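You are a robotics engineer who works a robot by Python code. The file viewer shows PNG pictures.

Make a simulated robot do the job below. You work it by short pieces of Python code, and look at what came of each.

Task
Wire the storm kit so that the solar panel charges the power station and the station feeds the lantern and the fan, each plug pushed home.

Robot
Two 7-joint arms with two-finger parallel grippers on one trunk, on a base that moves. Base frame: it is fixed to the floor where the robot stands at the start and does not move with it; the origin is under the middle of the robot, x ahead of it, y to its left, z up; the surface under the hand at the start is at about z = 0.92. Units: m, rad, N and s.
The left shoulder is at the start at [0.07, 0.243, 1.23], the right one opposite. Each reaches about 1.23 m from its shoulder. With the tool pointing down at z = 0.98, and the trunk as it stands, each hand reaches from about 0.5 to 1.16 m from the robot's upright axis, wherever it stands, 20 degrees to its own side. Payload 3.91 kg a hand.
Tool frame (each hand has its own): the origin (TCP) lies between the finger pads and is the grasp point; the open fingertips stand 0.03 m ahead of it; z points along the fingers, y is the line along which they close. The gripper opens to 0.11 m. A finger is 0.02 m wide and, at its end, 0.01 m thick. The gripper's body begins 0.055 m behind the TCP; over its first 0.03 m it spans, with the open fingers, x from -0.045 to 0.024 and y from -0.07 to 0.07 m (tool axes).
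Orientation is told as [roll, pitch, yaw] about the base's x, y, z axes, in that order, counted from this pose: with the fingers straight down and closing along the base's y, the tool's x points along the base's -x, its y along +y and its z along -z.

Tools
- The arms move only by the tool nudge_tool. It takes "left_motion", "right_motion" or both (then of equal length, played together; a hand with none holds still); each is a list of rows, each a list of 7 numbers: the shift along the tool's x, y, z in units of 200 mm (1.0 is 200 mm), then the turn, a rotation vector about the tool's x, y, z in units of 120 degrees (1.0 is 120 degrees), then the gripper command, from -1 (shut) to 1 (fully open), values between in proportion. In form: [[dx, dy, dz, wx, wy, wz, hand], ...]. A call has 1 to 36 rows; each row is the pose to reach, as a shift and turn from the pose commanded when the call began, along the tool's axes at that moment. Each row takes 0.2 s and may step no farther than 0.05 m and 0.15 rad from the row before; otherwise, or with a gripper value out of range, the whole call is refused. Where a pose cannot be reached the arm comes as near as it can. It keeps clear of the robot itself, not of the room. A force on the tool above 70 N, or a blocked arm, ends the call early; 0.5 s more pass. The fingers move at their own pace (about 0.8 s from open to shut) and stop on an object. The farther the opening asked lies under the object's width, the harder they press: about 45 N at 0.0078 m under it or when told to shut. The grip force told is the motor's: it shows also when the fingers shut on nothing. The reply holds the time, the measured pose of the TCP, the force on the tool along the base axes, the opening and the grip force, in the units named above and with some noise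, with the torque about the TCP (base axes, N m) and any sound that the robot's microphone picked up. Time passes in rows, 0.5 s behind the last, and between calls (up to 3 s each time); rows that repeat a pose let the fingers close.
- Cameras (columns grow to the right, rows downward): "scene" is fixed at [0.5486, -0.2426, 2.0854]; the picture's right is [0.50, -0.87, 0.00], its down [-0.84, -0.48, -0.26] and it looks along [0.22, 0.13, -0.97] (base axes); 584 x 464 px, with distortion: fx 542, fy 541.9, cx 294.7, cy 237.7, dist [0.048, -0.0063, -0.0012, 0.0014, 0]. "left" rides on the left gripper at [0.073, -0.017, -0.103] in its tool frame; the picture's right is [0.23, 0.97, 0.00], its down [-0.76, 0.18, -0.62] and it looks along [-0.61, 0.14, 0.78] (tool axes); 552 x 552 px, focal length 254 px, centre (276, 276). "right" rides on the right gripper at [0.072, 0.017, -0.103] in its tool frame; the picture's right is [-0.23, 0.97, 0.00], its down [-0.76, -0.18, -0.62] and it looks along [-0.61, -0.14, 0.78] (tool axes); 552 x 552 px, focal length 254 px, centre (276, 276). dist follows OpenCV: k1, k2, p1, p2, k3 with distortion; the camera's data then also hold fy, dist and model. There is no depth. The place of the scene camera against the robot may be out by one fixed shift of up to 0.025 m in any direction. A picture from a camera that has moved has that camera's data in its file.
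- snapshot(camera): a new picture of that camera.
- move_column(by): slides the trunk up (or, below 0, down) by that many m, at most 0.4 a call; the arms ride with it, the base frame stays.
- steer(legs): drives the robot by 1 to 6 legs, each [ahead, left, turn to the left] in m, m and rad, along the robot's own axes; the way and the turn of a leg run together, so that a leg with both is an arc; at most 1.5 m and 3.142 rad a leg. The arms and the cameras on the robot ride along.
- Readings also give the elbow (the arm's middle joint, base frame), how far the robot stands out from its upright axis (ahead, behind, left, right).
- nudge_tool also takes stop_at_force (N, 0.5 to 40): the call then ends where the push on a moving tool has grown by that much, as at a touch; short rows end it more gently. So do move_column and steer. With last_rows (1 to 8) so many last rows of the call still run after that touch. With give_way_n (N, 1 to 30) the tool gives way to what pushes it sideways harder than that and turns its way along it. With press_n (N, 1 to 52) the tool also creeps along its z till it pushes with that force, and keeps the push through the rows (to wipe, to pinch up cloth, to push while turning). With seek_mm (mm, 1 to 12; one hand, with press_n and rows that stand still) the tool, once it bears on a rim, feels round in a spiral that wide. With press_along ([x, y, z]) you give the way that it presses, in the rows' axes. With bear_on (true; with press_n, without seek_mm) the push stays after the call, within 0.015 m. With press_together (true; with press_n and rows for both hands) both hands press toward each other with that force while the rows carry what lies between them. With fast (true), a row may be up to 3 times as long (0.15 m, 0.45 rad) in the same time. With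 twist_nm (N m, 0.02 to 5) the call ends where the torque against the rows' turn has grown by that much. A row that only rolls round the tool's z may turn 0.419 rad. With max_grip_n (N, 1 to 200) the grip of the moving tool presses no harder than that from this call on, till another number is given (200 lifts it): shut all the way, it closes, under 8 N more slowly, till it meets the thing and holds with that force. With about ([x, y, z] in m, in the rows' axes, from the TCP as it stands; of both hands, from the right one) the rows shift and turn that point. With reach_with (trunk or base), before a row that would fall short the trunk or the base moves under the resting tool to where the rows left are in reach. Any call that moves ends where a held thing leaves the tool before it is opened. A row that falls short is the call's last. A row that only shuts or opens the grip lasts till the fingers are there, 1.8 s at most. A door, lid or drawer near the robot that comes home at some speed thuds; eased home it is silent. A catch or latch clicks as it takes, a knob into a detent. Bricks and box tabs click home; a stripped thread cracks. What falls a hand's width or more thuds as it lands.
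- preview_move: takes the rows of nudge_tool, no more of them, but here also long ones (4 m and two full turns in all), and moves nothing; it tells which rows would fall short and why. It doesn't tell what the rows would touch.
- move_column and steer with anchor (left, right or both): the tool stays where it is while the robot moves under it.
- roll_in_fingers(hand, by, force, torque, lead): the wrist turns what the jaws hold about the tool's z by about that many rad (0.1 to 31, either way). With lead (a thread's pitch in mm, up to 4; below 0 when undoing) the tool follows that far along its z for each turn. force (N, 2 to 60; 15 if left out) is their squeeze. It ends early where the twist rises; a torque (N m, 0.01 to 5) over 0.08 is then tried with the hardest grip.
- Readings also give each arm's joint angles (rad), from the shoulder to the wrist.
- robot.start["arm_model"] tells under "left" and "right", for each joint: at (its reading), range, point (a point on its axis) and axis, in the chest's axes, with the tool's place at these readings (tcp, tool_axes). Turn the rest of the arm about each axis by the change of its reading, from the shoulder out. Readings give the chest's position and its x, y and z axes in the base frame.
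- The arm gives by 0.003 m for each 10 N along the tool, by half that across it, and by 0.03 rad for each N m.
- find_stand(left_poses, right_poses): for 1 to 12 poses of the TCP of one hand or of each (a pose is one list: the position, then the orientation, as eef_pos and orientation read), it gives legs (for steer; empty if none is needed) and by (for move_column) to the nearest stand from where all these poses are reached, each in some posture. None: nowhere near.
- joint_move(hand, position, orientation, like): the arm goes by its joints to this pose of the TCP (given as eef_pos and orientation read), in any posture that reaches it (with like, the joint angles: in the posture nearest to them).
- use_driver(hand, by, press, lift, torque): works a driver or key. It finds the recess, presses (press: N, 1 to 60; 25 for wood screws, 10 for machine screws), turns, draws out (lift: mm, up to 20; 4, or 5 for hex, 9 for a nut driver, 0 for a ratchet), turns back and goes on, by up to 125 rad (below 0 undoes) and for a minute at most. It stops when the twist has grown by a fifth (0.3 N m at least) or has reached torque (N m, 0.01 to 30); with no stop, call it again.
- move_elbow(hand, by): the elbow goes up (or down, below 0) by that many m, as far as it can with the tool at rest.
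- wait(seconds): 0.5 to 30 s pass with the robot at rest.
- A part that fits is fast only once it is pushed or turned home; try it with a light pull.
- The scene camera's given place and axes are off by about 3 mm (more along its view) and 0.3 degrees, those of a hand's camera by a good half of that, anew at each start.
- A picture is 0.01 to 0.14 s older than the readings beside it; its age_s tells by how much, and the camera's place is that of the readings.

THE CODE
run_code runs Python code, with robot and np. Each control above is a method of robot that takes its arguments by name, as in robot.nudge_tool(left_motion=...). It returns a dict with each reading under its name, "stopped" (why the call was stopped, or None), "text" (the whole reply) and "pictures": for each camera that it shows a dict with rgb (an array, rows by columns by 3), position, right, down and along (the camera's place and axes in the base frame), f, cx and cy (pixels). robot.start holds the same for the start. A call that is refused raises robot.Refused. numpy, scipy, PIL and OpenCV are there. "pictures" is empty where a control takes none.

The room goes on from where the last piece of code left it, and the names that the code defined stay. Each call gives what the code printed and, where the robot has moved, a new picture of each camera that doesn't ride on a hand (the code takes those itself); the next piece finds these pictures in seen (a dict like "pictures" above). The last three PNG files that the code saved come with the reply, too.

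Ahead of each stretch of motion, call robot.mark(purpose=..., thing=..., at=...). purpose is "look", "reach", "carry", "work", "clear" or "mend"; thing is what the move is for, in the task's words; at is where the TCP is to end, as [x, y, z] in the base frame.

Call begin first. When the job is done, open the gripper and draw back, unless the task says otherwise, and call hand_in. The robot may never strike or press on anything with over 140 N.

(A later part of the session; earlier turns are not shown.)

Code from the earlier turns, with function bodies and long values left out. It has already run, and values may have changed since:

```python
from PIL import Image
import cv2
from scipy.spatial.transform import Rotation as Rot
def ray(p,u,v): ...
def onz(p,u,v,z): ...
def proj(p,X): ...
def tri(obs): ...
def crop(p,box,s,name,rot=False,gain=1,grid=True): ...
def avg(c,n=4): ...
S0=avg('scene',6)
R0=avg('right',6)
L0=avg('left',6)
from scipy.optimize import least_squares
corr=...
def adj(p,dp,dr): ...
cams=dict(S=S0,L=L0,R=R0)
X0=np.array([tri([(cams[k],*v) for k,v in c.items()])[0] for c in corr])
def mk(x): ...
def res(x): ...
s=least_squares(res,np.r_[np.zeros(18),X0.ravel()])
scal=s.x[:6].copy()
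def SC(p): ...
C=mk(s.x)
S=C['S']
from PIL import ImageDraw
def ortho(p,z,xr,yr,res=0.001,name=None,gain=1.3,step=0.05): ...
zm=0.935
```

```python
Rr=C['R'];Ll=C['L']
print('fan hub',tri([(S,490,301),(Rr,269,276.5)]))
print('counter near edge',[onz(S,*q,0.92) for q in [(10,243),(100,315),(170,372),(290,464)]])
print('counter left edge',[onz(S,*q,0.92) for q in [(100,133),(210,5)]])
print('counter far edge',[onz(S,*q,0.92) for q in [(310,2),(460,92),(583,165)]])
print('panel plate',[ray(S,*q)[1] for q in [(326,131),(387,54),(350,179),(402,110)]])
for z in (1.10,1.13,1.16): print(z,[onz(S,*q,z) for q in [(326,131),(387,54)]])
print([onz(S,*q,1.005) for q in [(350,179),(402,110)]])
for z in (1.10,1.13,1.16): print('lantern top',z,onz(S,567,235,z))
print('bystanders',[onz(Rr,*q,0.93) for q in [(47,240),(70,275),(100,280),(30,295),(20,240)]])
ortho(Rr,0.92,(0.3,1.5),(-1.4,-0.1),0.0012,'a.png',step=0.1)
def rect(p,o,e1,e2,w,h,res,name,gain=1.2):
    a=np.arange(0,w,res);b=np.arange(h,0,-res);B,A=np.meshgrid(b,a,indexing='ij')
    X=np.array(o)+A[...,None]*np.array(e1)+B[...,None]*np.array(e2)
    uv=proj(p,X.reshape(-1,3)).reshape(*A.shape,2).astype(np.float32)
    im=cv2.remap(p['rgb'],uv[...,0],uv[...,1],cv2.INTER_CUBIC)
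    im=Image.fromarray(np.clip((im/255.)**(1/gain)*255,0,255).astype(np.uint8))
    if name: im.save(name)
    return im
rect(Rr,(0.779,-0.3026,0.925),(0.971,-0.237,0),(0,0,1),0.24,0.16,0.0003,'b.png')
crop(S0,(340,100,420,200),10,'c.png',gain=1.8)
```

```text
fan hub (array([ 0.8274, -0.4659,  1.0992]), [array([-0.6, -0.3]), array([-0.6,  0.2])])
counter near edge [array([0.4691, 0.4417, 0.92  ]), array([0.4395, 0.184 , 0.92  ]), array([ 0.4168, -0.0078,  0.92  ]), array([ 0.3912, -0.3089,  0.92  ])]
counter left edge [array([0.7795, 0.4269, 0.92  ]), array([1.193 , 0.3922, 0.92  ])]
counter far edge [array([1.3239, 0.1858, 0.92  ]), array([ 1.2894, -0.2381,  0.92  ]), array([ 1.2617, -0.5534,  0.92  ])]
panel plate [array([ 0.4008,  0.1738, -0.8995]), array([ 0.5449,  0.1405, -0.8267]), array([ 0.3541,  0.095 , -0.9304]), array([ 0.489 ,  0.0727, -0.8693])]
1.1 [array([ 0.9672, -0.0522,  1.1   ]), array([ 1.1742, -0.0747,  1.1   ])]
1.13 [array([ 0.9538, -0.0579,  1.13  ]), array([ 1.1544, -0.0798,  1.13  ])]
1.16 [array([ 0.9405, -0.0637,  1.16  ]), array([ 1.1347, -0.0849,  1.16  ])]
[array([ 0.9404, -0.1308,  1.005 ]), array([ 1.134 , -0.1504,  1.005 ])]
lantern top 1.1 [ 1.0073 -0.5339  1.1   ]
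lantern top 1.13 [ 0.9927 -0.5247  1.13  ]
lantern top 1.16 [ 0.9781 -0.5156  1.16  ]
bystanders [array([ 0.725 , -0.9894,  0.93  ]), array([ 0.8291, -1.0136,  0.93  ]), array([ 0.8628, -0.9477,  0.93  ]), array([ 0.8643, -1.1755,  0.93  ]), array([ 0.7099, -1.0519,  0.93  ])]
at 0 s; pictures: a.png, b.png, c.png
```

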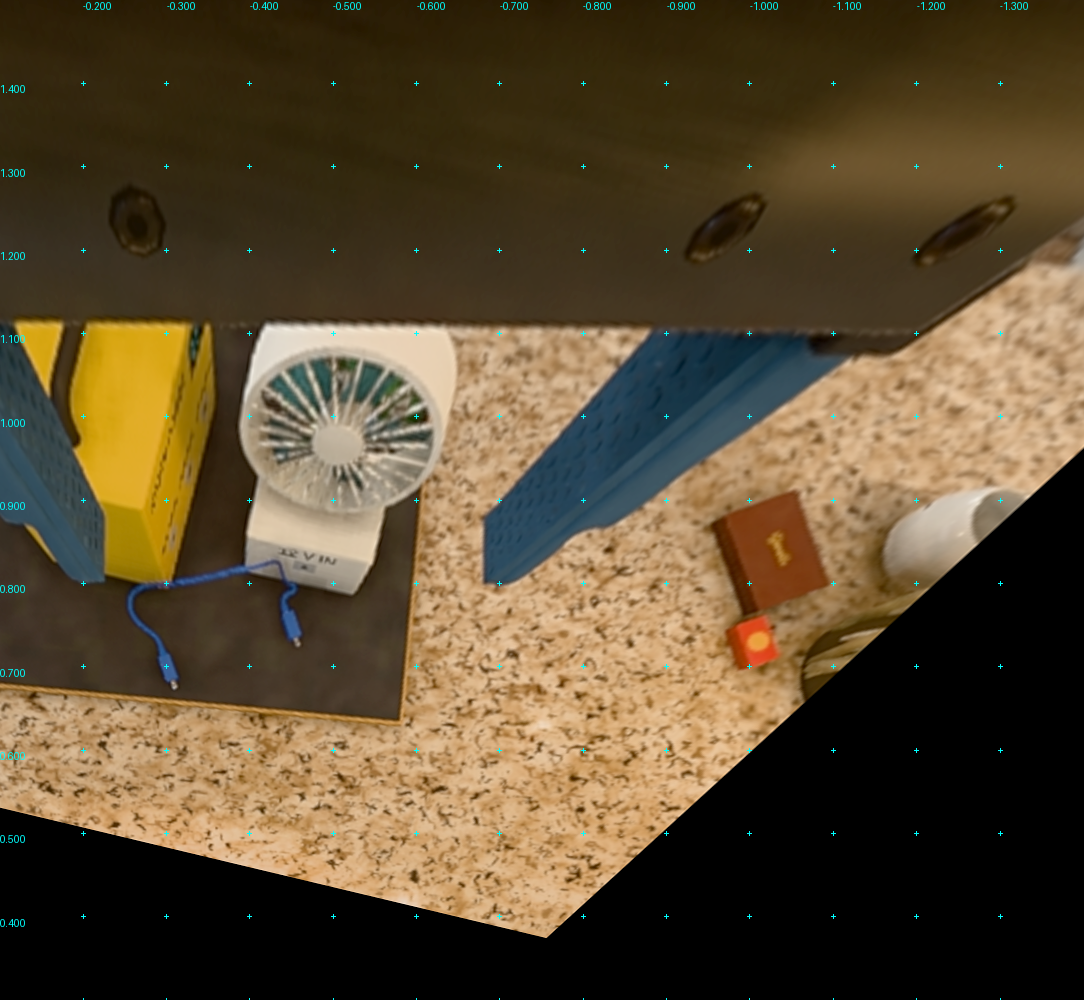

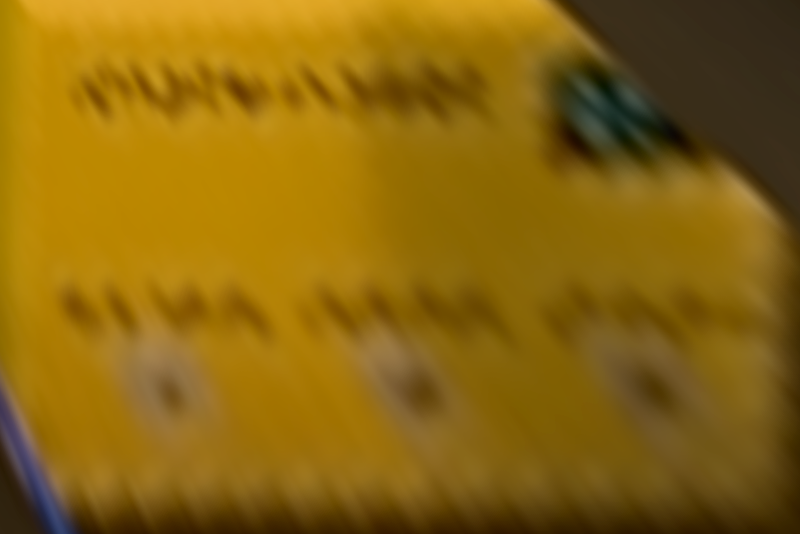

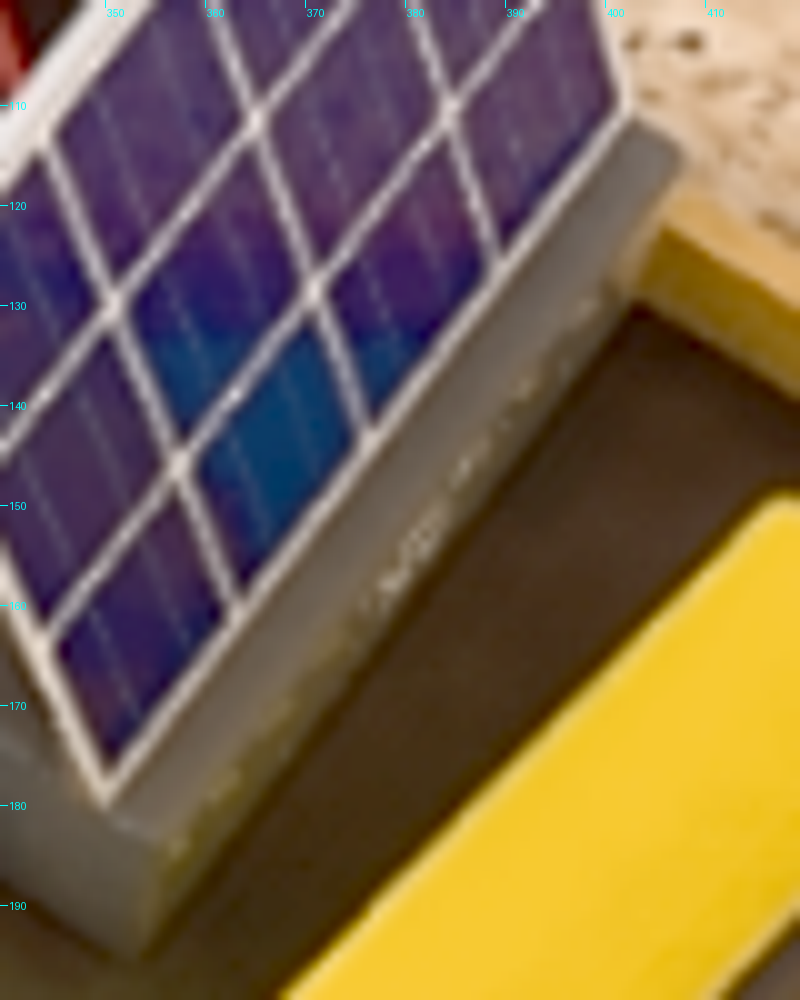

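```python
AM=robot.start['arm_model']
R_DOWN=np.diag([-1.,1,-1])
def R_of(o): return Rot.from_euler('xyz',o).as_matrix()@R_DOWN
def o_of(Rm): return Rot.from_matrix(Rm@R_DOWN.T).as_euler('xyz')
def rodr(a,t):
    K=np.array([[0,-a[2],a[1]],[a[2],0,-a[0]],[-a[1],a[0],0]]);return np.eye(3)+np.sin(t)*K+(1-np.cos(t))*K@K
def fk(h,q,chest):
    m=AM[h];Rm=np.array(chest[1]);t=np.array(chest[0]);pts=[];axs=[]
    for i in range(7):
        a=np.array(m['axis'][i]);a=a/np.linalg.norm(a);p=np.array(m['point'][i])
        pts.append(Rm@p+t);axs.append(Rm@a)
        Ri=rodr(a,q[i]-m['at'][i]);t=t+Rm@(p-Ri@p);Rm=Rm@Ri
    return Rm@np.array(m['tcp'])+t,Rm@np.array(m['tool_axes']).T,np.array(pts),np.array(axs)
def chest_of(r): return (np.array(r['chest position']),np.array(r['chest axes']).T)
st=robot.start
for h in ('left','right'):
    p,Rm,pts,_=fk(h,st[h+'_joint angles'],chest_of(st));print(p,st[h+'_eef_pos'],pts[3],st[h+'_elbow'],o_of(Rm))
    p,Rm,pts,_=fk(h,st[h+'_joint angles'],(chest_of(st)[0],chest_of(st)[1].T));print(' T',p,pts[3])
def ik(h,p,Rm,q0,chest,it=80):
    q=np.array(q0,float);lo,hi=np.array(AM[h]['range']).T
    for i in range(it):
        pp,RR,pts,axs=fk(h,q,chest)
        e=np.r_[p-pp,0.3*Rot.from_matrix(Rm@RR.T).as_rotvec()]
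        if np.linalg.norm(e)<2e-4: break
        J=np.r_[np.cross(axs,pp-pts).T,0.3*axs.T]
        for k in range(3):
            dq=J.T@np.linalg.solve(J@J.T+1e-4*np.eye(6),e)
            bad=((q<=lo+0.021)&(dq<0))|((q>=hi-0.021)&(dq>0))
            if not bad.any():break
            J[:,bad]=0
        dq*=min(1,0.3/np.abs(dq).max());q=np.clip(q+dq,lo+0.02,hi-0.02)
    return q,np.linalg.norm(e),pts
def Rplug(psi,th,ahead=True):
    psi=np.radians(psi);th=np.radians(th)
    z=np.array([np.sin(th)*np.cos(psi),np.sin(th)*np.sin(psi),-np.cos(th)]);x=np.array([np.cos(th)*np.cos(psi),np.cos(th)*np.sin(psi),np.sin(th)])
    if not ahead:x=-x
    return np.stack([x,np.cross(z,x),z],1)
rng=np.random.default_rng(0)
def sols(h,p,Rm,chest,n=25):
    lo,hi=np.array(AM[h]['range']).T;out=[]
    for i in range(n):
        q0=np.array(AM[h]['at'])+rng.normal(size=7)*np.array([.6,.6,.8,.3,1.2,.5,0]);q0[6]=rng.uniform(-3,3)
        q,e,pts=ik(h,np.array(p),Rm,np.clip(q0,lo+.03,hi-.03),chest)
        if e<1e-3: out.append((q,pts[3]))
    return out
ch=(np.array([0.06,-0.2,1.23]),chest_of(st)[1])
for name,h,p,psi,th in [('p1','right',(0.815,-0.36,0.985),76,40),('p3','right',(0.957,-0.395,0.985),76,40),('lant','right',(0.935,-0.58,0.985),29,40),('fan','right',(0.75,-0.447,0.985),-13,40),('usbA','right',(0.75,0.15,0.957),15,40),('blueB','right',(0.765,-0.445,0.957),-162,35),('red','left',(0.989,0.13,0.957),90,25),('red','right',(0.989,0.13,0.957),90,25)]:
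    ss=sols(h,p,Rplug(psi,th),ch);ss.sort(key=lambda a:a[1][2])
    print(name,h,len(ss))
    for q,e in ss[::max(1,len(ss)//4)]: print('   ',np.round(q,2),np.round(e,2))
```

```text
[0.8759 0.2155 1.304 ] [0.8881, 0.2116, 1.2957] [0.5239 0.5264 1.3175] [0.5236, 0.5244, 1.316] [-0.0003 -0.0082  0.0001]
 T [0.8745 0.2157 1.3188] [0.5223 0.5266 1.3253]
[ 0.6078 -0.4014  1.3605] [0.6214, -0.4046, 1.3538] [ 0.1781 -0.6604  1.5571] [0.1778, -0.6614, 1.558] [-0.0015 -0.0081  0.0006]
 T [ 0.6054 -0.4011  1.3722] [ 0.1723 -0.6595  1.5617]
p1 right 22
    [ 0.59  0.46 -0.33  1.88 -1.93  1.68 -0.59] [ 0.42 -0.67  0.84]
    [-1.13  2.36  0.78  1.88 -0.78  0.45 -0.88] [ 0.5  -0.8   1.38]
    [-1.13  2.36  0.78  1.88 -0.78  0.45 -0.88] [ 0.5  -0.8   1.38]
    [-1.13  2.36  0.78  1.88  2.36 -0.45  2.27] [ 0.5  -0.8   1.38]
    [-0.98  2.52  0.52  1.88 -0.21  0.35 -1.34] [ 0.51 -0.74  1.45]
p3 right 1
    [ 1.7   0.76 -1.97  1.48  2.28 -0.77  2.18] [ 0.53 -0.79  1.27]
code7:32: RuntimeWarning: divide by zero encountered in scalar divide
  dq*=min(1,0.3/np.abs(dq).max());q=np.clip(q+dq,lo+0.02,hi-0.02)
lant right 24
    [ 0.68  0.77 -0.43  1.7  -2.12  1.3  -0.07] [ 0.4  -0.81  0.94]
    [-1.13  2.2   0.75  1.7  -1.5   0.41  0.21] [ 0.44 -0.86  1.35]
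    [-0.99  2.33  0.49  1.7  -1.28  0.24  0.12] [ 0.46 -0.82  1.41]
    [-0.9   2.5   0.26  1.7  -0.26  0.09 -0.75] [ 0.48 -0.76  1.47]
fan right 19
    [ 0.59  0.72 -0.61  2.24 -2.73  1.78  1.01] [ 0.38 -0.78  0.9 ]
    [-1.13  2.29  0.82  2.24 -2.36  1.16  1.86] [ 0.47 -0.83  1.37]
    [-1.09  2.32  0.77  2.24 -2.36  1.13  1.9 ] [ 0.47 -0.82  1.39]
    [-0.93  2.47  0.54  2.24 -2.36  0.98  2.07] [ 0.49 -0.76  1.47]
    [-0.88  2.54  0.47  2.24 -2.37  0.93  2.13] [ 0.49 -0.73  1.49]
usbA right 5
    [ 1.15 -0.06 -1.4   1.63 -2.66  1.58  1.27] [ 0.61 -0.37  1.02]
    [ 1.21 -0.05 -1.45  1.63 -2.61  1.55  1.32] [ 0.62 -0.38  1.04]
    [ 1.22 -0.05 -1.47  1.63 -2.6   1.54  1.33] [ 0.63 -0.38  1.05]
    [ 1.44 -0.05 -1.69  1.63 -2.41  1.4   1.52] [ 0.65 -0.38  1.16]
    [ 1.78 -0.15 -2.02  1.63  0.99 -1.11 -1.36] [ 0.64 -0.33  1.33]
blueB right 4
    [ 1.4   0.75 -1.55  1.65 -1.34  1.99 -2.48] [ 0.53 -0.78  1.16]
    [ 1.4   0.75 -1.55  1.65 -1.34  1.99 -2.48] [ 0.53 -0.78  1.16]
    [ 1.4   0.75 -1.55  1.65 -1.34  1.99 -2.48] [ 0.53 -0.78  1.16]
    [ 1.4   0.75 -1.56  1.65 -1.34  1.98 -2.48] [ 0.54 -0.78  1.16]
red left 19
    [ 1.15  0.55 -1.02  1.29 -2.4   1.98  2.05] [0.56 0.3  1.05]
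    [ 1.17  0.56 -1.07  1.29 -2.36  1.96  2.07] [0.56 0.31 1.06]
    [ 1.36  0.62 -1.41  1.29 -2.1   1.82  2.19] [0.57 0.33 1.14]
    [ 1.56  0.62 -1.75  1.29 -1.87  1.67  2.26] [0.58 0.33 1.22]
    [ 1.75  0.55 -2.11  1.29 -1.63  1.48  2.29] [0.59 0.3  1.3 ]
red right 3
    [ 1.3  -0.21 -1.16  0.69 -1.8   1.33 -0.77] [ 0.63 -0.29  1.11]
    [ 1.45 -0.18 -1.55  0.69 -1.38  1.18 -0.77] [ 0.64 -0.31  1.17]
    [ 1.77 -0.34 -2.54  0.69 -0.15  0.91 -1.08] [ 0.62 -0.24  1.3 ]
at 0 s; pictures: none, as the robot has not moved
```

```python
def ik(h,p,Rm,q0,chest,it=80):
    q=np.array(q0,float);lo,hi=np.array(AM[h]['range']).T
    for i in range(it):
        pp,RR,pts,axs=fk(h,q,chest)
        e=np.r_[p-pp,0.3*Rot.from_matrix(Rm@RR.T).as_rotvec()]
        if np.linalg.norm(e)<2e-4: break
        J=np.r_[np.cross(axs,pp-pts).T,0.3*axs.T]
        for k in range(3):
            dq=J.T@np.linalg.solve(J@J.T+1e-4*np.eye(6),e)
            bad=((q<=lo+0.021)&(dq<0))|((q>=hi-0.021)&(dq>0))
            if not bad.any():break
            J[:,bad]=0
        dq*=min(1,0.3/(np.abs(dq).max()+1e-9));q=np.clip(q+dq,lo+0.02,hi-0.02)
    return q,np.linalg.norm(e),pts
def sweep(h,p,Rm,q,chest):
    lo,hi=np.array(AM[h]['range']).T;out=[]
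    for sg in (1,-1):
        qq=q.copy();prev=None
        for i in range(40):
            pp,RR,pts,axs=fk(h,qq,chest);out.append((qq.copy(),pts[3]))
            J=np.r_[np.cross(axs,pp-pts).T,0.3*axs.T];n=np.linalg.svd(J)[2][-1]
            n=n*sg if prev is None else n*np.sign(n@prev)
            prev=n;q2=qq+0.15*n
            if (q2<lo+.03).any() or (q2>hi-.03).any():break
            qq,e,_=ik(h,p,Rm,q2,chest,10)
            if e>1e-3:break
    out.sort(key=lambda a:a[1][2]);return out
def best(h,p,Rm,chest,q0):
    for q7 in (-2,0,2):
        qq=np.array(q0,float);qq[6]=q7
        q,e,pts=ik(h,np.array(p),Rm,qq,chest)
        if e<1e-3: return sweep(h,np.array(p),Rm,q,chest)
keys=[('blueB',(0.76,-0.445,0.957),-162,35),('p1',(0.818,-0.345,0.985),76,35),('p3',(0.96,-0.38,0.985),76,35),('lant',(0.945,-0.575,0.985),29,35),('fan',(0.765,-0.45,0.985),-13,35),('usbA',(0.75,0.15,0.957),15,35),('red',(0.989,0.13,0.957),90,25),('panel',(0.96,-0.03,0.985),10,35)]
for cx_,cy_,cz_ in [(0.06,-0.3,1.23),(0.06,-0.3,1.38),(0.06,-0.4,1.38)]:
    ch=(np.array([cx_,cy_,cz_]),chest_of(st)[1]);print('chest',cx_,cy_,cz_)
    for name,p,psi,th in keys:
        o=best('left',p,Rplug(psi,th),ch,[1.5,0.3,-1.5,1.3,-1.5,1.5,0])
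        if not o: print('  ',name,None);continue
        m=min(o,key=lambda a:abs(a[1][2]-(cz_-0.02)))
        print('  ',name,np.round(o[0][1],2),np.round(o[-1][1],2),'mid',np.round(m[0],2),np.round(m[1],2))
```

```text
chest 0.06 -0.3 1.23
   blueB [ 0.59 -0.01  0.97] [ 0.62 -0.1   1.42] mid [ 1.53  0.23 -1.74  1.43 -0.97  1.45 -1.72] [0.65 0.03 1.2 ]
   p1 [0.65 0.03 1.21] [ 0.59 -0.15  1.49] mid [ 1.54  0.22 -1.7   1.58 -1.88  1.99  2.65] [0.65 0.03 1.21]
   p3 [ 0.66 -0.07  1.18] [ 0.62 -0.18  1.39] mid [ 1.53  0.04 -1.69  1.1  -1.98  1.89  2.35] [ 0.66 -0.07  1.2 ]
   lant [ 0.61 -0.2   1.04] [ 0.6  -0.27  1.38] mid [ 1.54 -0.15 -1.71  1.07 -2.14  1.55  1.78] [ 0.65 -0.17  1.21]
   fan [ 0.53 -0.02  0.88] [ 0.55 -0.16  1.55] mid [ 1.5   0.31 -1.67  1.91 -2.28  1.39  1.47] [0.64 0.07 1.19]
   usbA [0.28 0.21 0.79] [0.32 0.44 1.32] mid [ 1.47  1.32 -1.7   2.14 -2.31  1.15  1.27] [0.29 0.46 1.21]
   red [0.53 0.24 1.05] [0.58 0.2  1.37] mid [ 1.56  0.72 -1.76  1.27 -1.89  1.62  2.14] [0.55 0.27 1.22]
   panel [0.48 0.17 0.89] [0.54 0.22 1.43] mid [ 1.51  0.82 -1.66  1.71 -2.2   1.19  1.22] [0.51 0.31 1.21]
chest 0.06 -0.3 1.38
   blueB [ 0.54 -0.03  1.05] [ 0.65 -0.11  1.45] mid [ 1.55  0.12 -2.08  1.32 -0.8   1.21 -1.94] [ 0.66 -0.02  1.35]
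   p1 [0.64 0.01 1.24] [ 0.64 -0.16  1.51] mid [ 1.57  0.12 -2.04  1.49 -1.79  1.66  2.73] [ 0.66 -0.02  1.36]
   p3 [ 0.6  -0.11  1.14] [ 0.65 -0.18  1.41] mid [ 1.58 -0.09 -2.18  0.98 -1.63  1.52  2.43] [ 0.66 -0.14  1.37]
   lant [ 0.59 -0.2   1.16] [ 0.62 -0.27  1.4 ] mid [ 1.59 -0.29 -2.21  0.95 -1.81  1.2   1.92] [ 0.63 -0.24  1.37]
   fan [0.51 0.03 1.01] [ 0.62 -0.16  1.56] mid [ 1.55  0.22 -2.02  1.82 -2.39  1.13  1.71] [0.65 0.03 1.35]
   usbA [0.19 0.25 0.94] [0.39 0.41 1.43] mid [ 1.53  1.21 -2.09  2.02 -2.55  0.94  1.53] [0.34 0.44 1.35]
   red [0.51 0.17 1.08] [0.61 0.17 1.43] mid [ 1.56  0.61 -2.09  1.16 -1.74  1.32  2.21] [0.58 0.23 1.36]
   panel [0.43 0.19 1.01] [0.58 0.21 1.47] mid [ 1.58  0.72 -2.05  1.62 -2.28  0.91  1.46] [0.55 0.28 1.37]
chest 0.06 -0.4 1.38
   blueB [ 0.53 -0.05  1.04] [ 0.65 -0.13  1.47] mid [ 1.57  0.29 -2.1   1.44 -0.84  1.21 -1.98] [ 0.65 -0.03  1.36]
   p1 [0.61 0.01 1.22] [ 0.65 -0.14  1.51] mid [ 1.59  0.29 -2.06  1.62 -1.85  1.64  2.71] [ 0.65 -0.03  1.37]
   p3 [ 0.61 -0.11  1.15] [ 0.66 -0.2   1.44] mid [ 1.57  0.11 -2.09  1.16 -1.78  1.55  2.43] [ 0.66 -0.13  1.36]
   lant [ 0.59 -0.2   1.11] [ 0.64 -0.3   1.45] mid [ 1.58 -0.07 -2.11  1.19 -1.98  1.25  1.97] [ 0.66 -0.23  1.37]
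   fan [0.46 0.01 1.  ] [ 0.64 -0.12  1.54] mid [ 1.55  0.4  -2.03  1.94 -2.45  1.11  1.66] [0.63 0.03 1.35]
   usbA [0.19 0.08 0.9 ] [0.32 0.35 1.41] mid [ 1.54  1.33 -2.08  1.93 -2.48  0.8   1.35] [0.28 0.36 1.36]
   red [0.49 0.11 1.09] [0.59 0.12 1.42] mid [ 1.55  0.69 -2.1   1.09 -1.75  1.27  2.08] [0.56 0.16 1.35]
   panel [0.4  0.07 0.97] [0.54 0.17 1.47] mid [ 1.53  0.86 -1.97  1.6  -2.27  0.86  1.29] [0.5  0.23 1.35]
at 0 s; pictures: none, as the robot has not moved
```

```python
def overlay(p,box,s,lines,name,gain=1.2):
    crop(p,box,s,name,gain=gain);im=Image.open(name);d=ImageDraw.Draw(im)
    for L in lines:
        uv=(proj(p,np.array(L))-box[:2]+.5)*s
        if len(uv)==1: d.ellipse([uv[0,0]-2,uv[0,1]-2,uv[0,0]+2,uv[0,1]+2],outline=(255,0,255))
        else: d.line([tuple(x) for x in uv],fill=(255,0,255))
    im.save(name)
def circ(c,e1,e2,r): 
    t=np.linspace(0,2*np.pi,60)[:,None];return np.array(c)+r*np.cos(t)*np.array(e1)+r*np.sin(t)*np.array(e2)
def boxl(c,psi,dx,dy,z0,z1):
    a=np.array([np.cos(np.radians(psi)),np.sin(np.radians(psi)),0]);b=np.array([-a[1],a[0],0]);c=np.array([c[0],c[1],0])
    q=[c+i*a*dx/2+j*b*dy/2 for i,j in [(-1,-1),(1,-1),(1,1),(-1,1),(-1,-1)]];Z=np.array([0,0,1.])
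    return [[k+Z*z0 for k in q],[k+Z*z1 for k in q]]+[[k+Z*z0,k+Z*z1] for k in q[:4]]
EZ=np.array([0,0,1.])
def hd(psi): return np.array([np.cos(np.radians(psi)),np.sin(np.radians(psi)),0])
a=hd(-12.7);b=hd(77.3);hub=np.array([0.8274,-0.4659,1.0992])
ln=[circ(hub,b,EZ,0.079),circ(hub+0.045*a,b,EZ,0.079)]+boxl(hub+0.022*a,-12.7,0.11,0.13,0.935,1.0)
ln+=boxl((1.011,-0.536),29,0.09,0.09,0.935,1.0)+[circ((1.009,-0.535,1.10),a,b,0.042)]
overlay(S,(410,200,584,360),6,ln,'a.png');overlay(Rr,(210,200,340,330),8,ln,'b.png')
ch=(np.array([0.01,-0.33,1.38]),chest_of(st)[1])
for yaw in (77.3,-102.7):
  for p in [(0.849,-0.471,1.25),(0.62,-0.77,1.15)]:
    o=best('right',p,R_of([0,0,np.radians(yaw)]),ch,[1.5,0.7,-2,1.3,-1.5,1.5,0])
    print(yaw,p)
    for q,e in o[::max(1,len(o)//3)]+o[-1:]: print('   ',np.round(q,2),np.round(e,2))
```

```text
77.3 (0.849, -0.471, 1.25)
    [ 1.28  0.53 -1.01  1.57 -1.85  1.96  2.71] [ 0.54 -0.82  1.26]
    [ 1.61  0.62 -1.51  1.57 -1.54  1.65  2.74] [ 0.53 -0.85  1.4 ]
    [ 1.88  0.59 -1.92  1.57 -1.31  1.4   2.71] [ 0.52 -0.84  1.51]
    [ 2.17  0.42 -2.39  1.57 -0.96  1.11  2.57] [ 0.5  -0.77  1.64]
    [ 2.21  0.37 -2.47  1.57 -0.88  1.06  2.52] [ 0.5  -0.75  1.66]
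77.3 (0.62, -0.77, 1.15)
    [ 0.56  1.1  -0.43  2.09 -1.84  1.91  2.49] [ 0.23 -1.05  1.18]
    [ 1.15  1.31 -1.17  2.09 -1.67  1.61  2.55] [ 0.23 -1.08  1.32]
    [ 1.83  1.31 -1.95  2.09 -1.58  1.43  2.56] [ 0.24 -1.09  1.41]
    [ 2.28  1.21 -2.49  2.09 -1.48  1.24  2.55] [ 0.25 -1.07  1.5 ]
-102.7 (0.849, -0.471, 1.25)
    [ 1.28  0.53 -1.02  1.57 -1.84  1.96 -0.43] [ 0.54 -0.82  1.26]
    [ 1.61  0.62 -1.52  1.57 -1.54  1.64 -0.4 ] [ 0.53 -0.86  1.4 ]
    [ 1.89  0.58 -1.93  1.57 -1.3   1.4  -0.43] [ 0.52 -0.84  1.52]
    [ 2.17  0.42 -2.39  1.57 -0.95  1.11 -0.58] [ 0.5  -0.77  1.64]
    [ 2.22  0.37 -2.48  1.57 -0.87  1.05 -0.63] [ 0.5  -0.75  1.67]
-102.7 (0.62, -0.77, 1.15)
    [ 0.54  1.09 -0.4   2.09 -1.85  1.93 -0.66] [ 0.24 -1.04  1.17]
    [ 1.12  1.31 -1.14  2.09 -1.67  1.62 -0.6 ] [ 0.23 -1.08  1.32]
    [ 1.8   1.32 -1.92  2.09 -1.58  1.44 -0.59] [ 0.24 -1.09  1.41]
    [ 2.26  1.22 -2.46  2.09 -1.49  1.26 -0.59] [ 0.25 -1.07  1.49]
at 0 s; pictures: a.png, b.png
```

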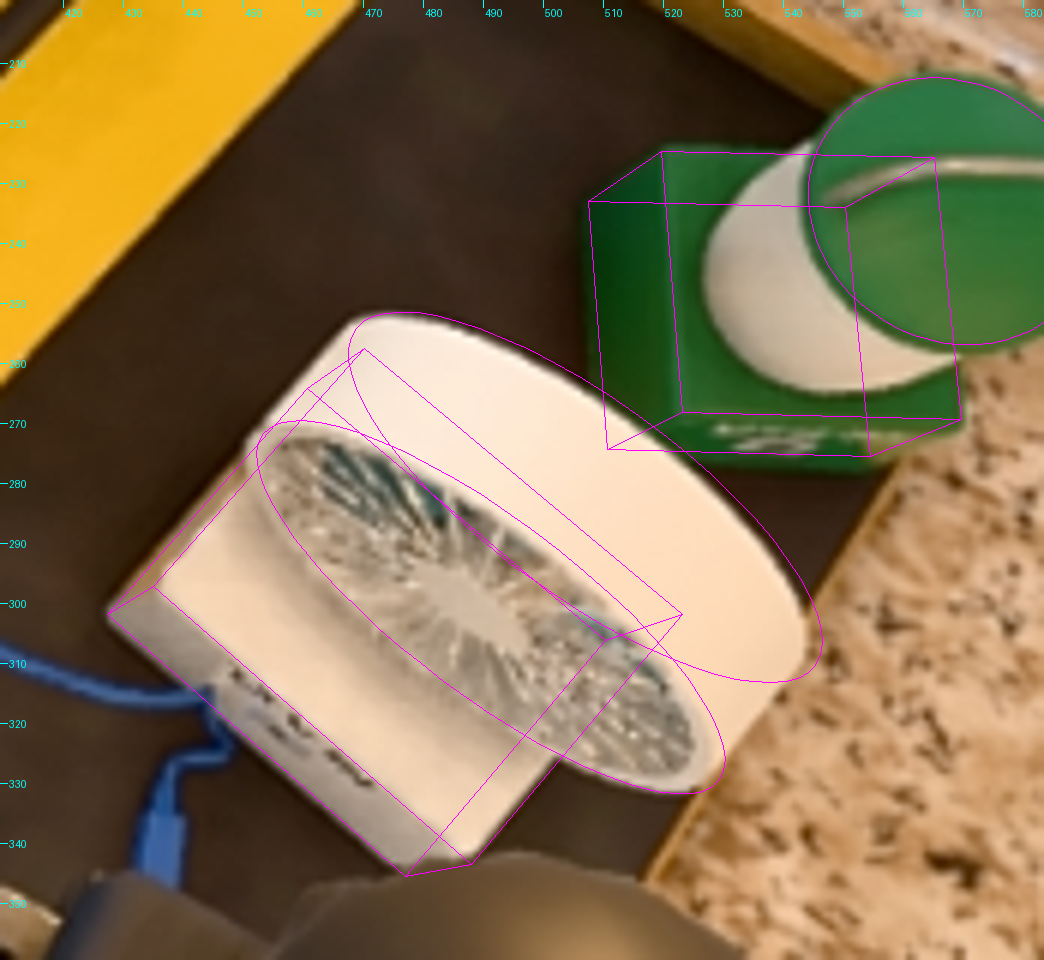

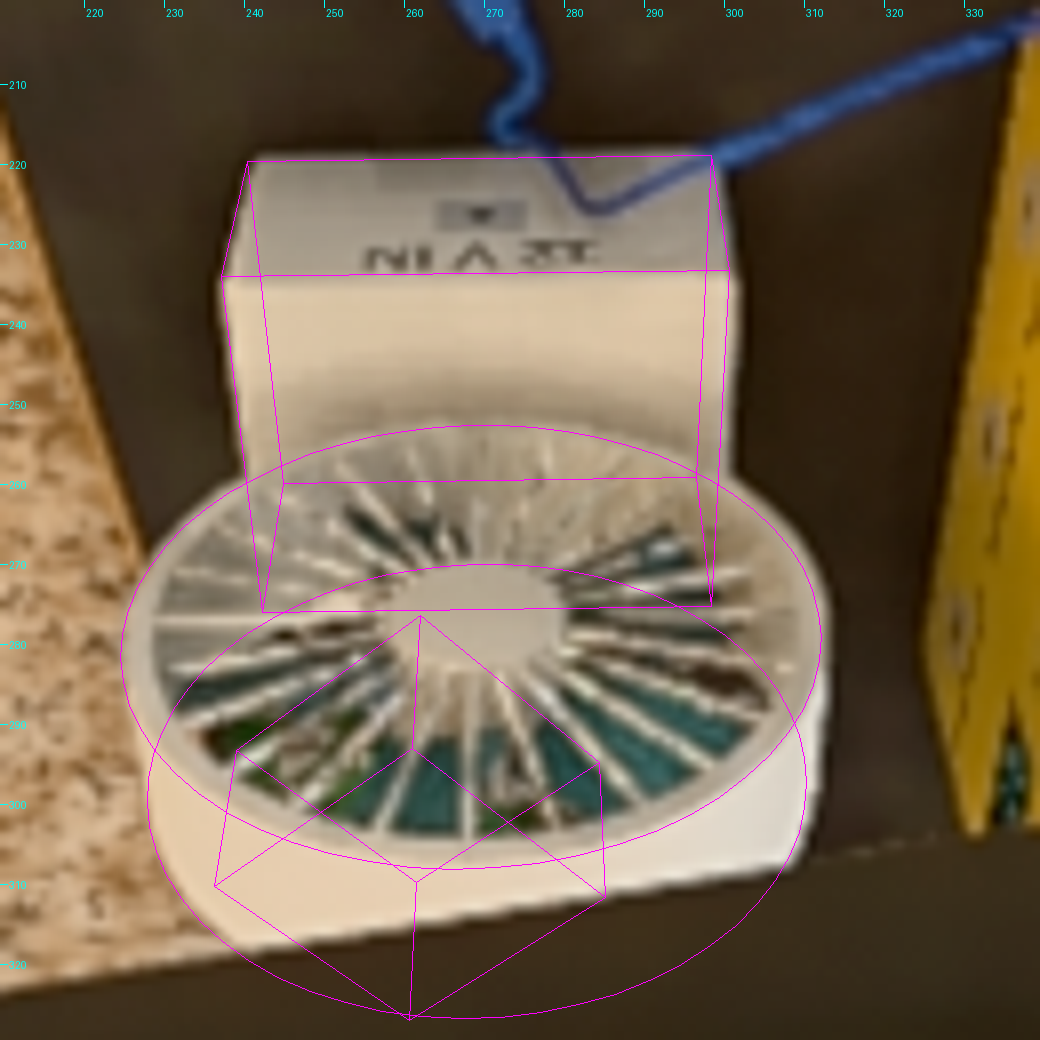

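```python
last={'r':robot.start}
def keep(r):
    last['r']=r;return r
def pose(h,r=None):
    r=r or last['r'];return np.array(r[h+'_eef_pos'],float),R_of(r[h+'_orientation'])
def show(r,hs=('left','right')):
    print('t',r['clock'],'stopped:',r['stopped'])
    for h in hs: print(' ',h,np.array(r[h+'_eef_pos']),np.round(np.degrees(r[h+'_orientation']),1),'F',r[h+'_force'],'T',r[h+'_ft_torque'],'w',r[h+'_gripper_width'],'gf',r[h+'_finger_force'],'\n     q',r[h+'_joint angles'],'el',r[h+'_elbow'])
    for l in r['text'].split('\n'):
        if not any(l.startswith(k) for k in ['left_','right_','clock','trunk','robot x','stands','chest']): print('  |',l)
robot.mark(purpose='reach',thing='fan',at=[0.62,-0.735,1.354])
r=keep(robot.steer(legs=[[0,-0.33,0]]));show(r);print(r['robot x, y, heading'])
R1=avg('right',6);L1=avg('left',6);S1=SC(avg('scene',6))
crop(R1,(230,120,552,340),4,'a.png',gain=1.2);crop(L1,(100,0,552,330),3,'b.png',gain=1.3)
```

```text
t 3.1 stopped: None
  left [ 0.8884 -0.1193  1.2937] [0.3 0.  0.2] F [-0.2, 0.6, -0.1] T [-0.03, -0.01, -0.01] w 0.11 gf 0.1 
     q [1.742, 0.616, -1.333, 1.389, -1.494, 1.92, -2.339] el [0.5209, 0.1955, 1.3139]
  right [ 0.6219 -0.7368  1.3537] [0.2 0.  0.1] F [-0.3, -0.8, -0.2] T [0.0, 0.01, 0.02] w 0.1098 gf 0.1 
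     q [-0.225, 2.224, 0.499, 1.951, -0.911, 1.504, -2.539] el [0.1809, -0.9933, 1.5567]
[-0.0036, -0.3348, -0.0]
at 3 s; pictures: scene, a.png, b.png
```

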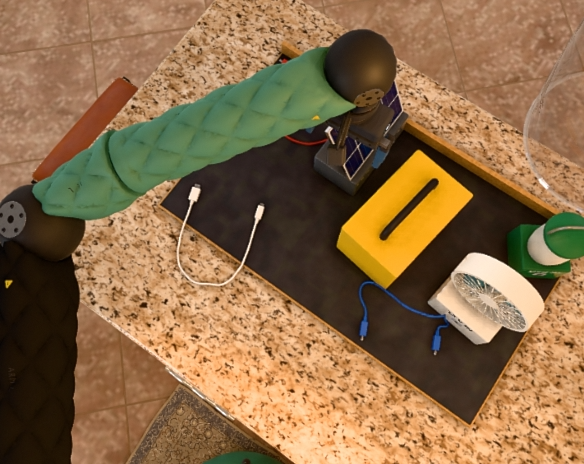

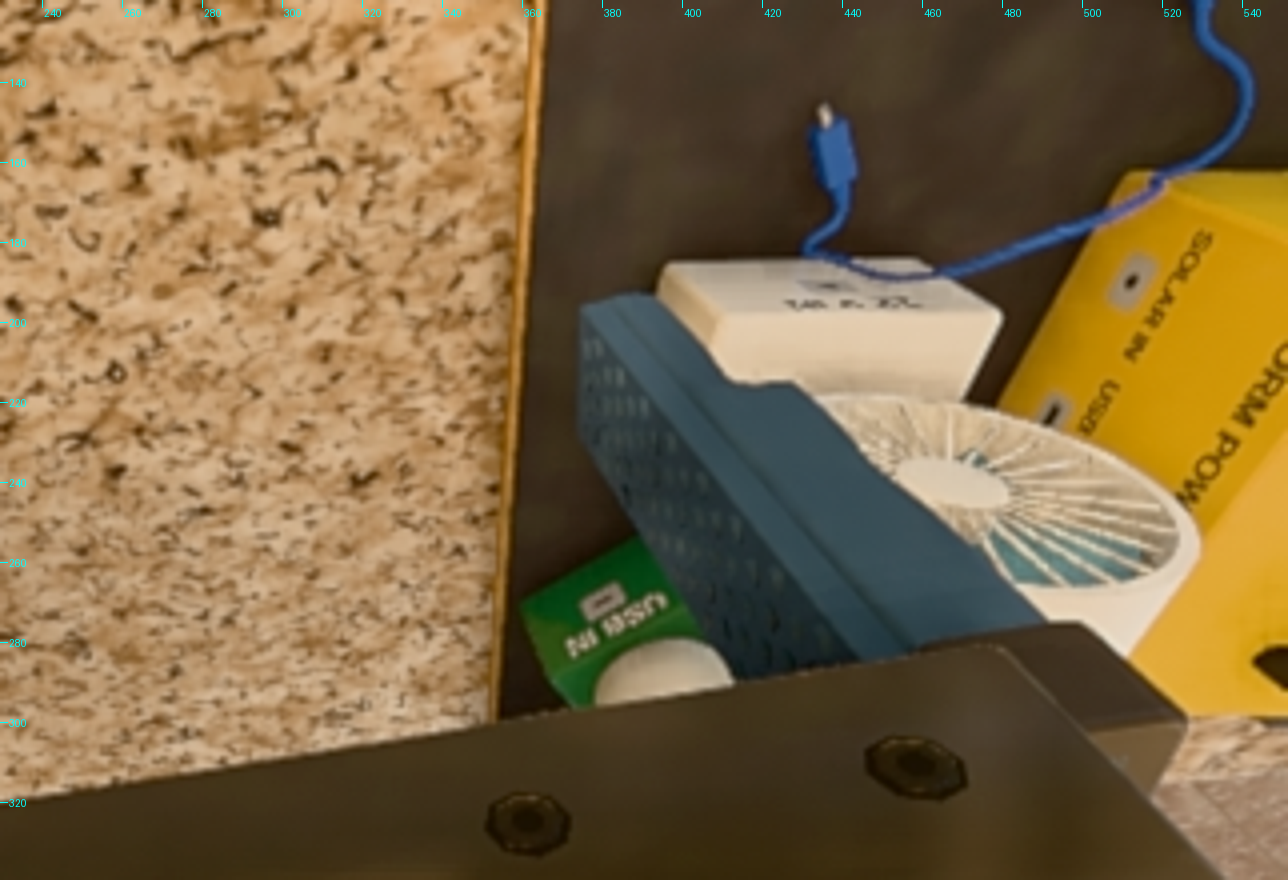

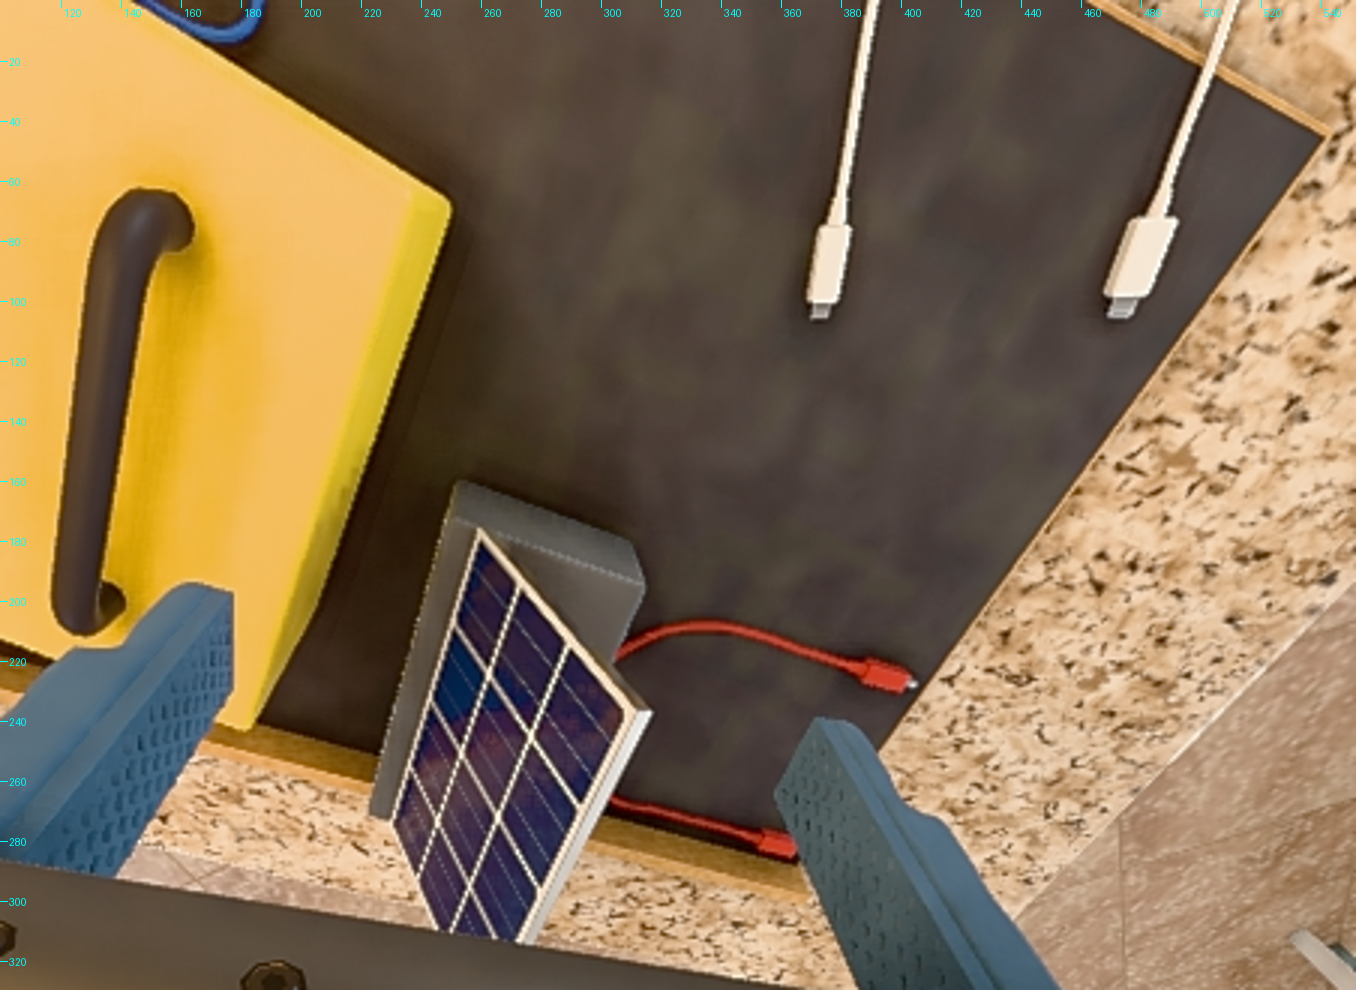

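```python
def plen(p,pts,z=0.938):
    X=np.array([onz(p,u,v,z) for u,v in pts]);return X,np.linalg.norm(np.diff(X,axis=0),axis=1).sum()
ortho(L0,0.940,(0.92,1.2),(-0.08,0.2),0.0003,'a.png',step=0.02)
ortho(L1,0.940,(0.70,1.2),(-0.1,0.2),0.0004,'b.png',step=0.02)
ortho(S1,0.940,(0.55,0.9),(-0.52,0.22),0.0005,'c.png',step=0.02)
print(plen(S1,[(191.5,201),(186,216),(181,232),(177.5,250),(179,264),(186,276),(196,283),(208,283.5),(220,284.5),(231,278),(241,265),(249,245),(256,221)],0.932)[1])
print(plen(S1,[(364.5,320),(364.5,310),(360,297),(360,287),(365,282),(372,282.5),(383,289),(400,302),(415,310),(432,316),(444,315),(446,323),(438,326),(436.5,334)],0.94)[1])
print(tri([(Rr,338.5,225),(R1,512,189.5)]),tri([(Rr,333.5,254),(R1,492,222.5)]))
print('fan port',tri([(Rr,269.5,226.3),(R1,436.5,190.5)]))
print('lantern port',tri([(S1,539,273.5),(R1,380,269.5)]))
print('panel top near',tri([(S,326,131),(L1,316,237)]))
```

```text
0.41817986563228743
0.3165370055216842
(array([ 0.8228, -0.3145,  0.9713]), [array([-0.2, -0.9]), array([0.1, 1. ])]) (array([ 0.8911, -0.3321,  0.9731]), [array([-0.3, -1.6]), array([0.3, 1.7])])
fan port (array([ 0.7911, -0.4572,  0.9729]), [array([-0.2, -0.8]), array([0.1, 0.9])])
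lantern port (array([ 0.9671, -0.5575,  0.9676]), [array([-0.7,  0.3]), array([-0.2,  0.5])])
panel top near (array([ 0.9383, -0.0638,  1.1628]), [array([-0.5,  0.3]), array([-0.7,  0.7])])
at 3 s; pictures: a.png, b.png, c.png
```

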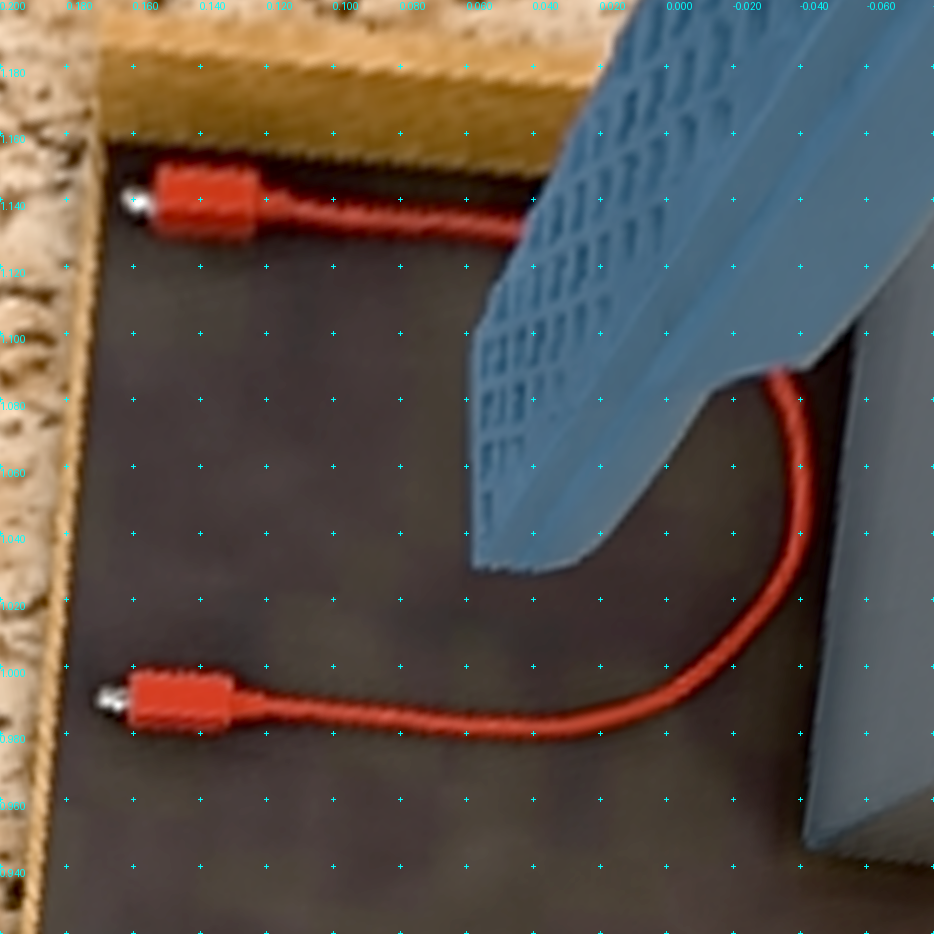

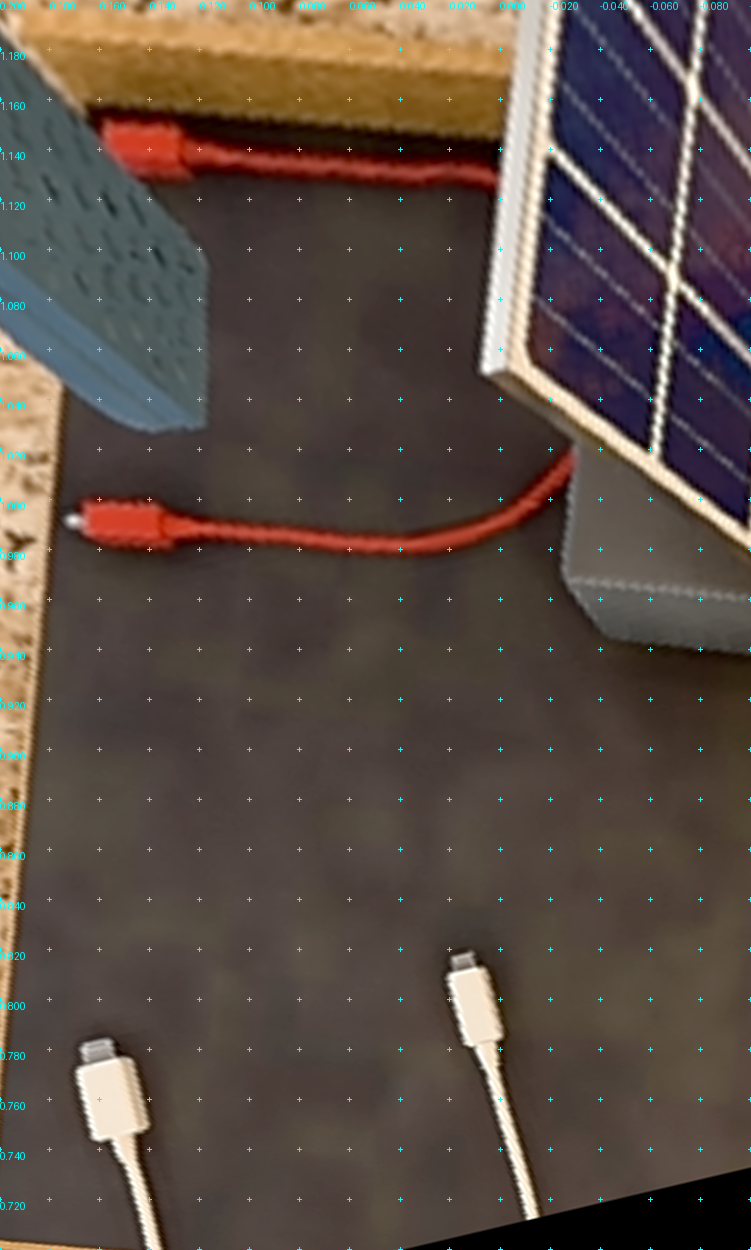

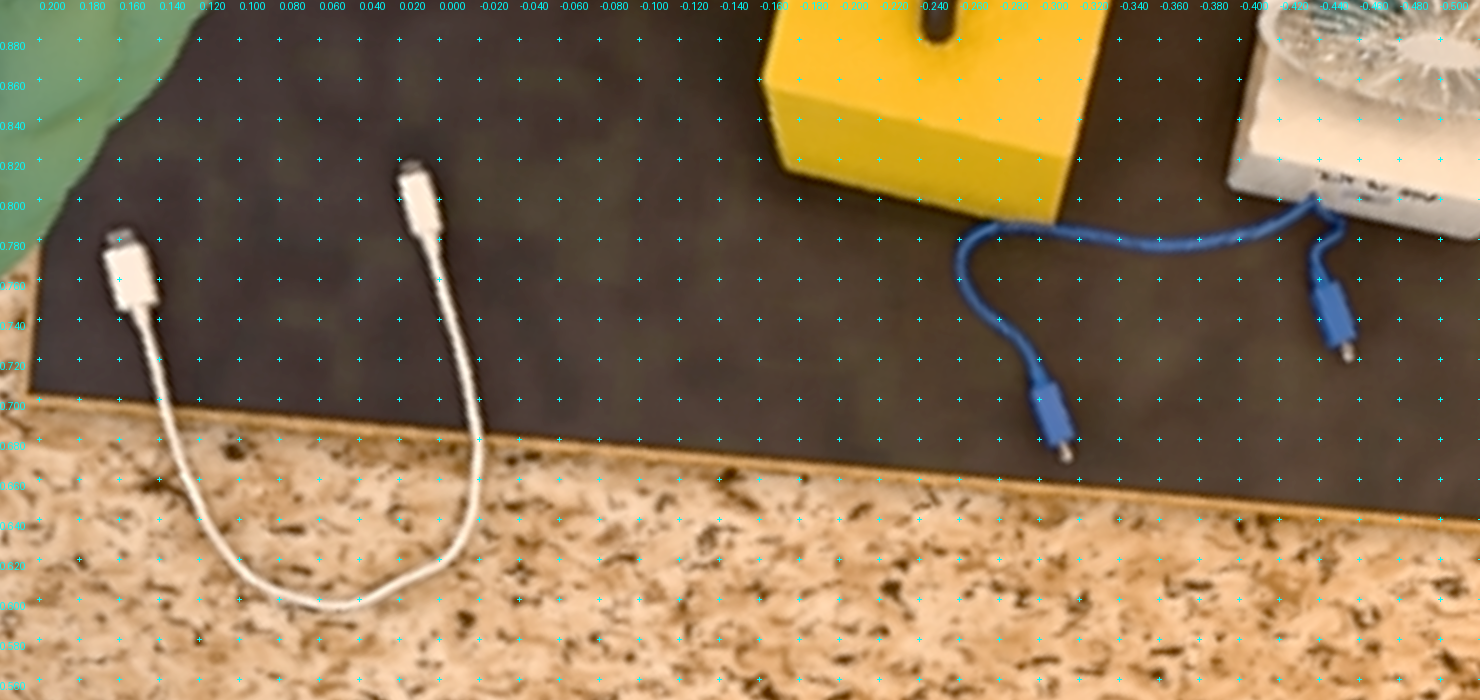

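```python
def h2(psi): return hd(psi)[:2]
ST0=np.array([0.9125,-0.263,-13.8]);PA0=np.array([1.0405,-0.103,-6.6]);FA0=np.array([0.849,-0.471,-12.7]);LA0=np.array([1.009,-0.535,29.])
def corners(P,dx,dy): return np.array([P[:2]+i*h2(P[2])*dx/2+j*h2(P[2]+90)*dy/2 for i,j in [(-1,-1),(1,-1),(1,1),(-1,1)]])
def lay(x):
    s=ST0+x[:3];p=PA0+x[3:6]
    cs=corners(s,0.22,0.138);cp=corners(p,0.2,0.102)
    rel=p[:2]+h2(p[2]-90)*(0.051+0.042)
    need=0.272+np.linalg.norm(rel-cs[3])
    clear=(rel-cs[3])@h2(s[2]+90)
    rim=lambda q:(np.array([1.1557,0.1697])-q)@h2(-4.7)
    return need,clear,min(rim(q) for q in cp),min((q-cs[3])@h2(s[2]+90) for q in cp)
from scipy.optimize import minimize
for m in (0.5,0.6,0.7,0.8):
    cons=[{'type':'ineq','fun':f} for f in [lambda x:(0.05*m)**2*1e3-(x[0]**2+x[1]**2)*1e3,lambda x:(0.05*m)**2*1e3-(x[3]**2+x[4]**2)*1e3,lambda x:m-abs(x[2]),lambda x:m-abs(x[5]),
       lambda x:lay(x*[1,1,30,1,1,30])[1]-0.03,lambda x:lay(x*[1,1,30,1,1,30])[2]-0.004]]
    o=minimize(lambda x:lay(x*[1,1,30,1,1,30])[0],np.array([0,0,-.3,0,0,-.3]),constraints=cons,method='SLSQP')
    x=o.x*[1,1,30,1,1,30];print(m,x,np.array(lay(x)))
print(np.array(lay(np.zeros(6))))
# blue cable in 3D
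for a_,b_,c_ in [((284,226),(452,188.5),(444,315)),((272,216),(431.5,181.5),(446,323))]:
    print(tri([(Rr,*a_),(R1,*b_),(S1,*c_)]))
```

```text
0.5 [  0.024   -0.0071 -15.      -0.024    0.0071 -15.    ] [0.384  0.03   0.0064 0.0591]
0.6 [  0.0282  -0.0103 -18.      -0.0282   0.0103 -18.    ] [0.3644 0.03   0.01   0.0591]
0.7 [  0.032   -0.0142 -21.      -0.032    0.0142 -21.    ] [0.3451 0.03   0.0135 0.0591]
0.8 [  0.0353  -0.0188 -24.      -0.0353   0.0188 -24.    ] [0.3268 0.03   0.017  0.0591]
[ 0.4813  0.0246 -0.0092  0.0538]
(array([ 0.7942, -0.4288,  0.9747]), [array([-1.2, -1.6]), array([0.6, 1.5]), array([-0.4, -0.8])])
(array([ 0.7889, -0.4493,  0.9333]), [array([ 0.8, -0.4]), array([-0.3,  1. ]), array([0.3, 0.8])])
at 3 s; pictures: none, as the robot has not moved
```

```python
def onplane(p,u,v,P0,n):
    o,d=ray(p,u,v);return o+d*((np.array(P0)-o)@n)/(d@n)
n0=hd(-13.8+90)
print([onplane(L1,u,v,[0.9125,-0.263,1],n0) for u,v in [(137,100),(131,140),(126.5,180)]])
print([onplane(Rr,u,v,[0.9125,-0.263,1],n0) for u,v in [(393,272),(388,290)]])
print(tri([(L1,249.5,68),(S,341.5,226)]),tri([(L1,181,243),(S,418,148.5)]))
c=np.array([0.9125,-0.263,0]);a=hd(-13.8)
ln=boxl(c,-13.8,0.22,0.138,0.935,1.075)+[[c-0.07*a+EZ*1.075,c-0.07*a+EZ*1.105,c+0.07*a+EZ*1.105,c+0.07*a+EZ*1.075]]
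ln+=boxl(PA0,PA0[2],0.2,0.102,0.935,1.0)
overlay(L1,(0,0,340,340),3,ln,'a.png');overlay(S,(300,40,500,300),5,ln,'b.png')
```

```text
[array([ 0.861 , -0.2504,  1.1268]), array([ 0.8952, -0.2588,  1.1277]), array([ 0.9371, -0.269 ,  1.1249])]
[array([ 0.8593, -0.2499,  1.1106]), array([ 0.8956, -0.2588,  1.1158])]
(array([ 0.8193, -0.1659,  1.0775]), [array([-4.9,  1.6]), array([-2.6, -0.1])]) (array([ 1.0295, -0.2229,  1.0878]), [array([0.2, 0.6]), array([-0. ,  0.5])])
at 3 s; pictures: a.png, b.png
```

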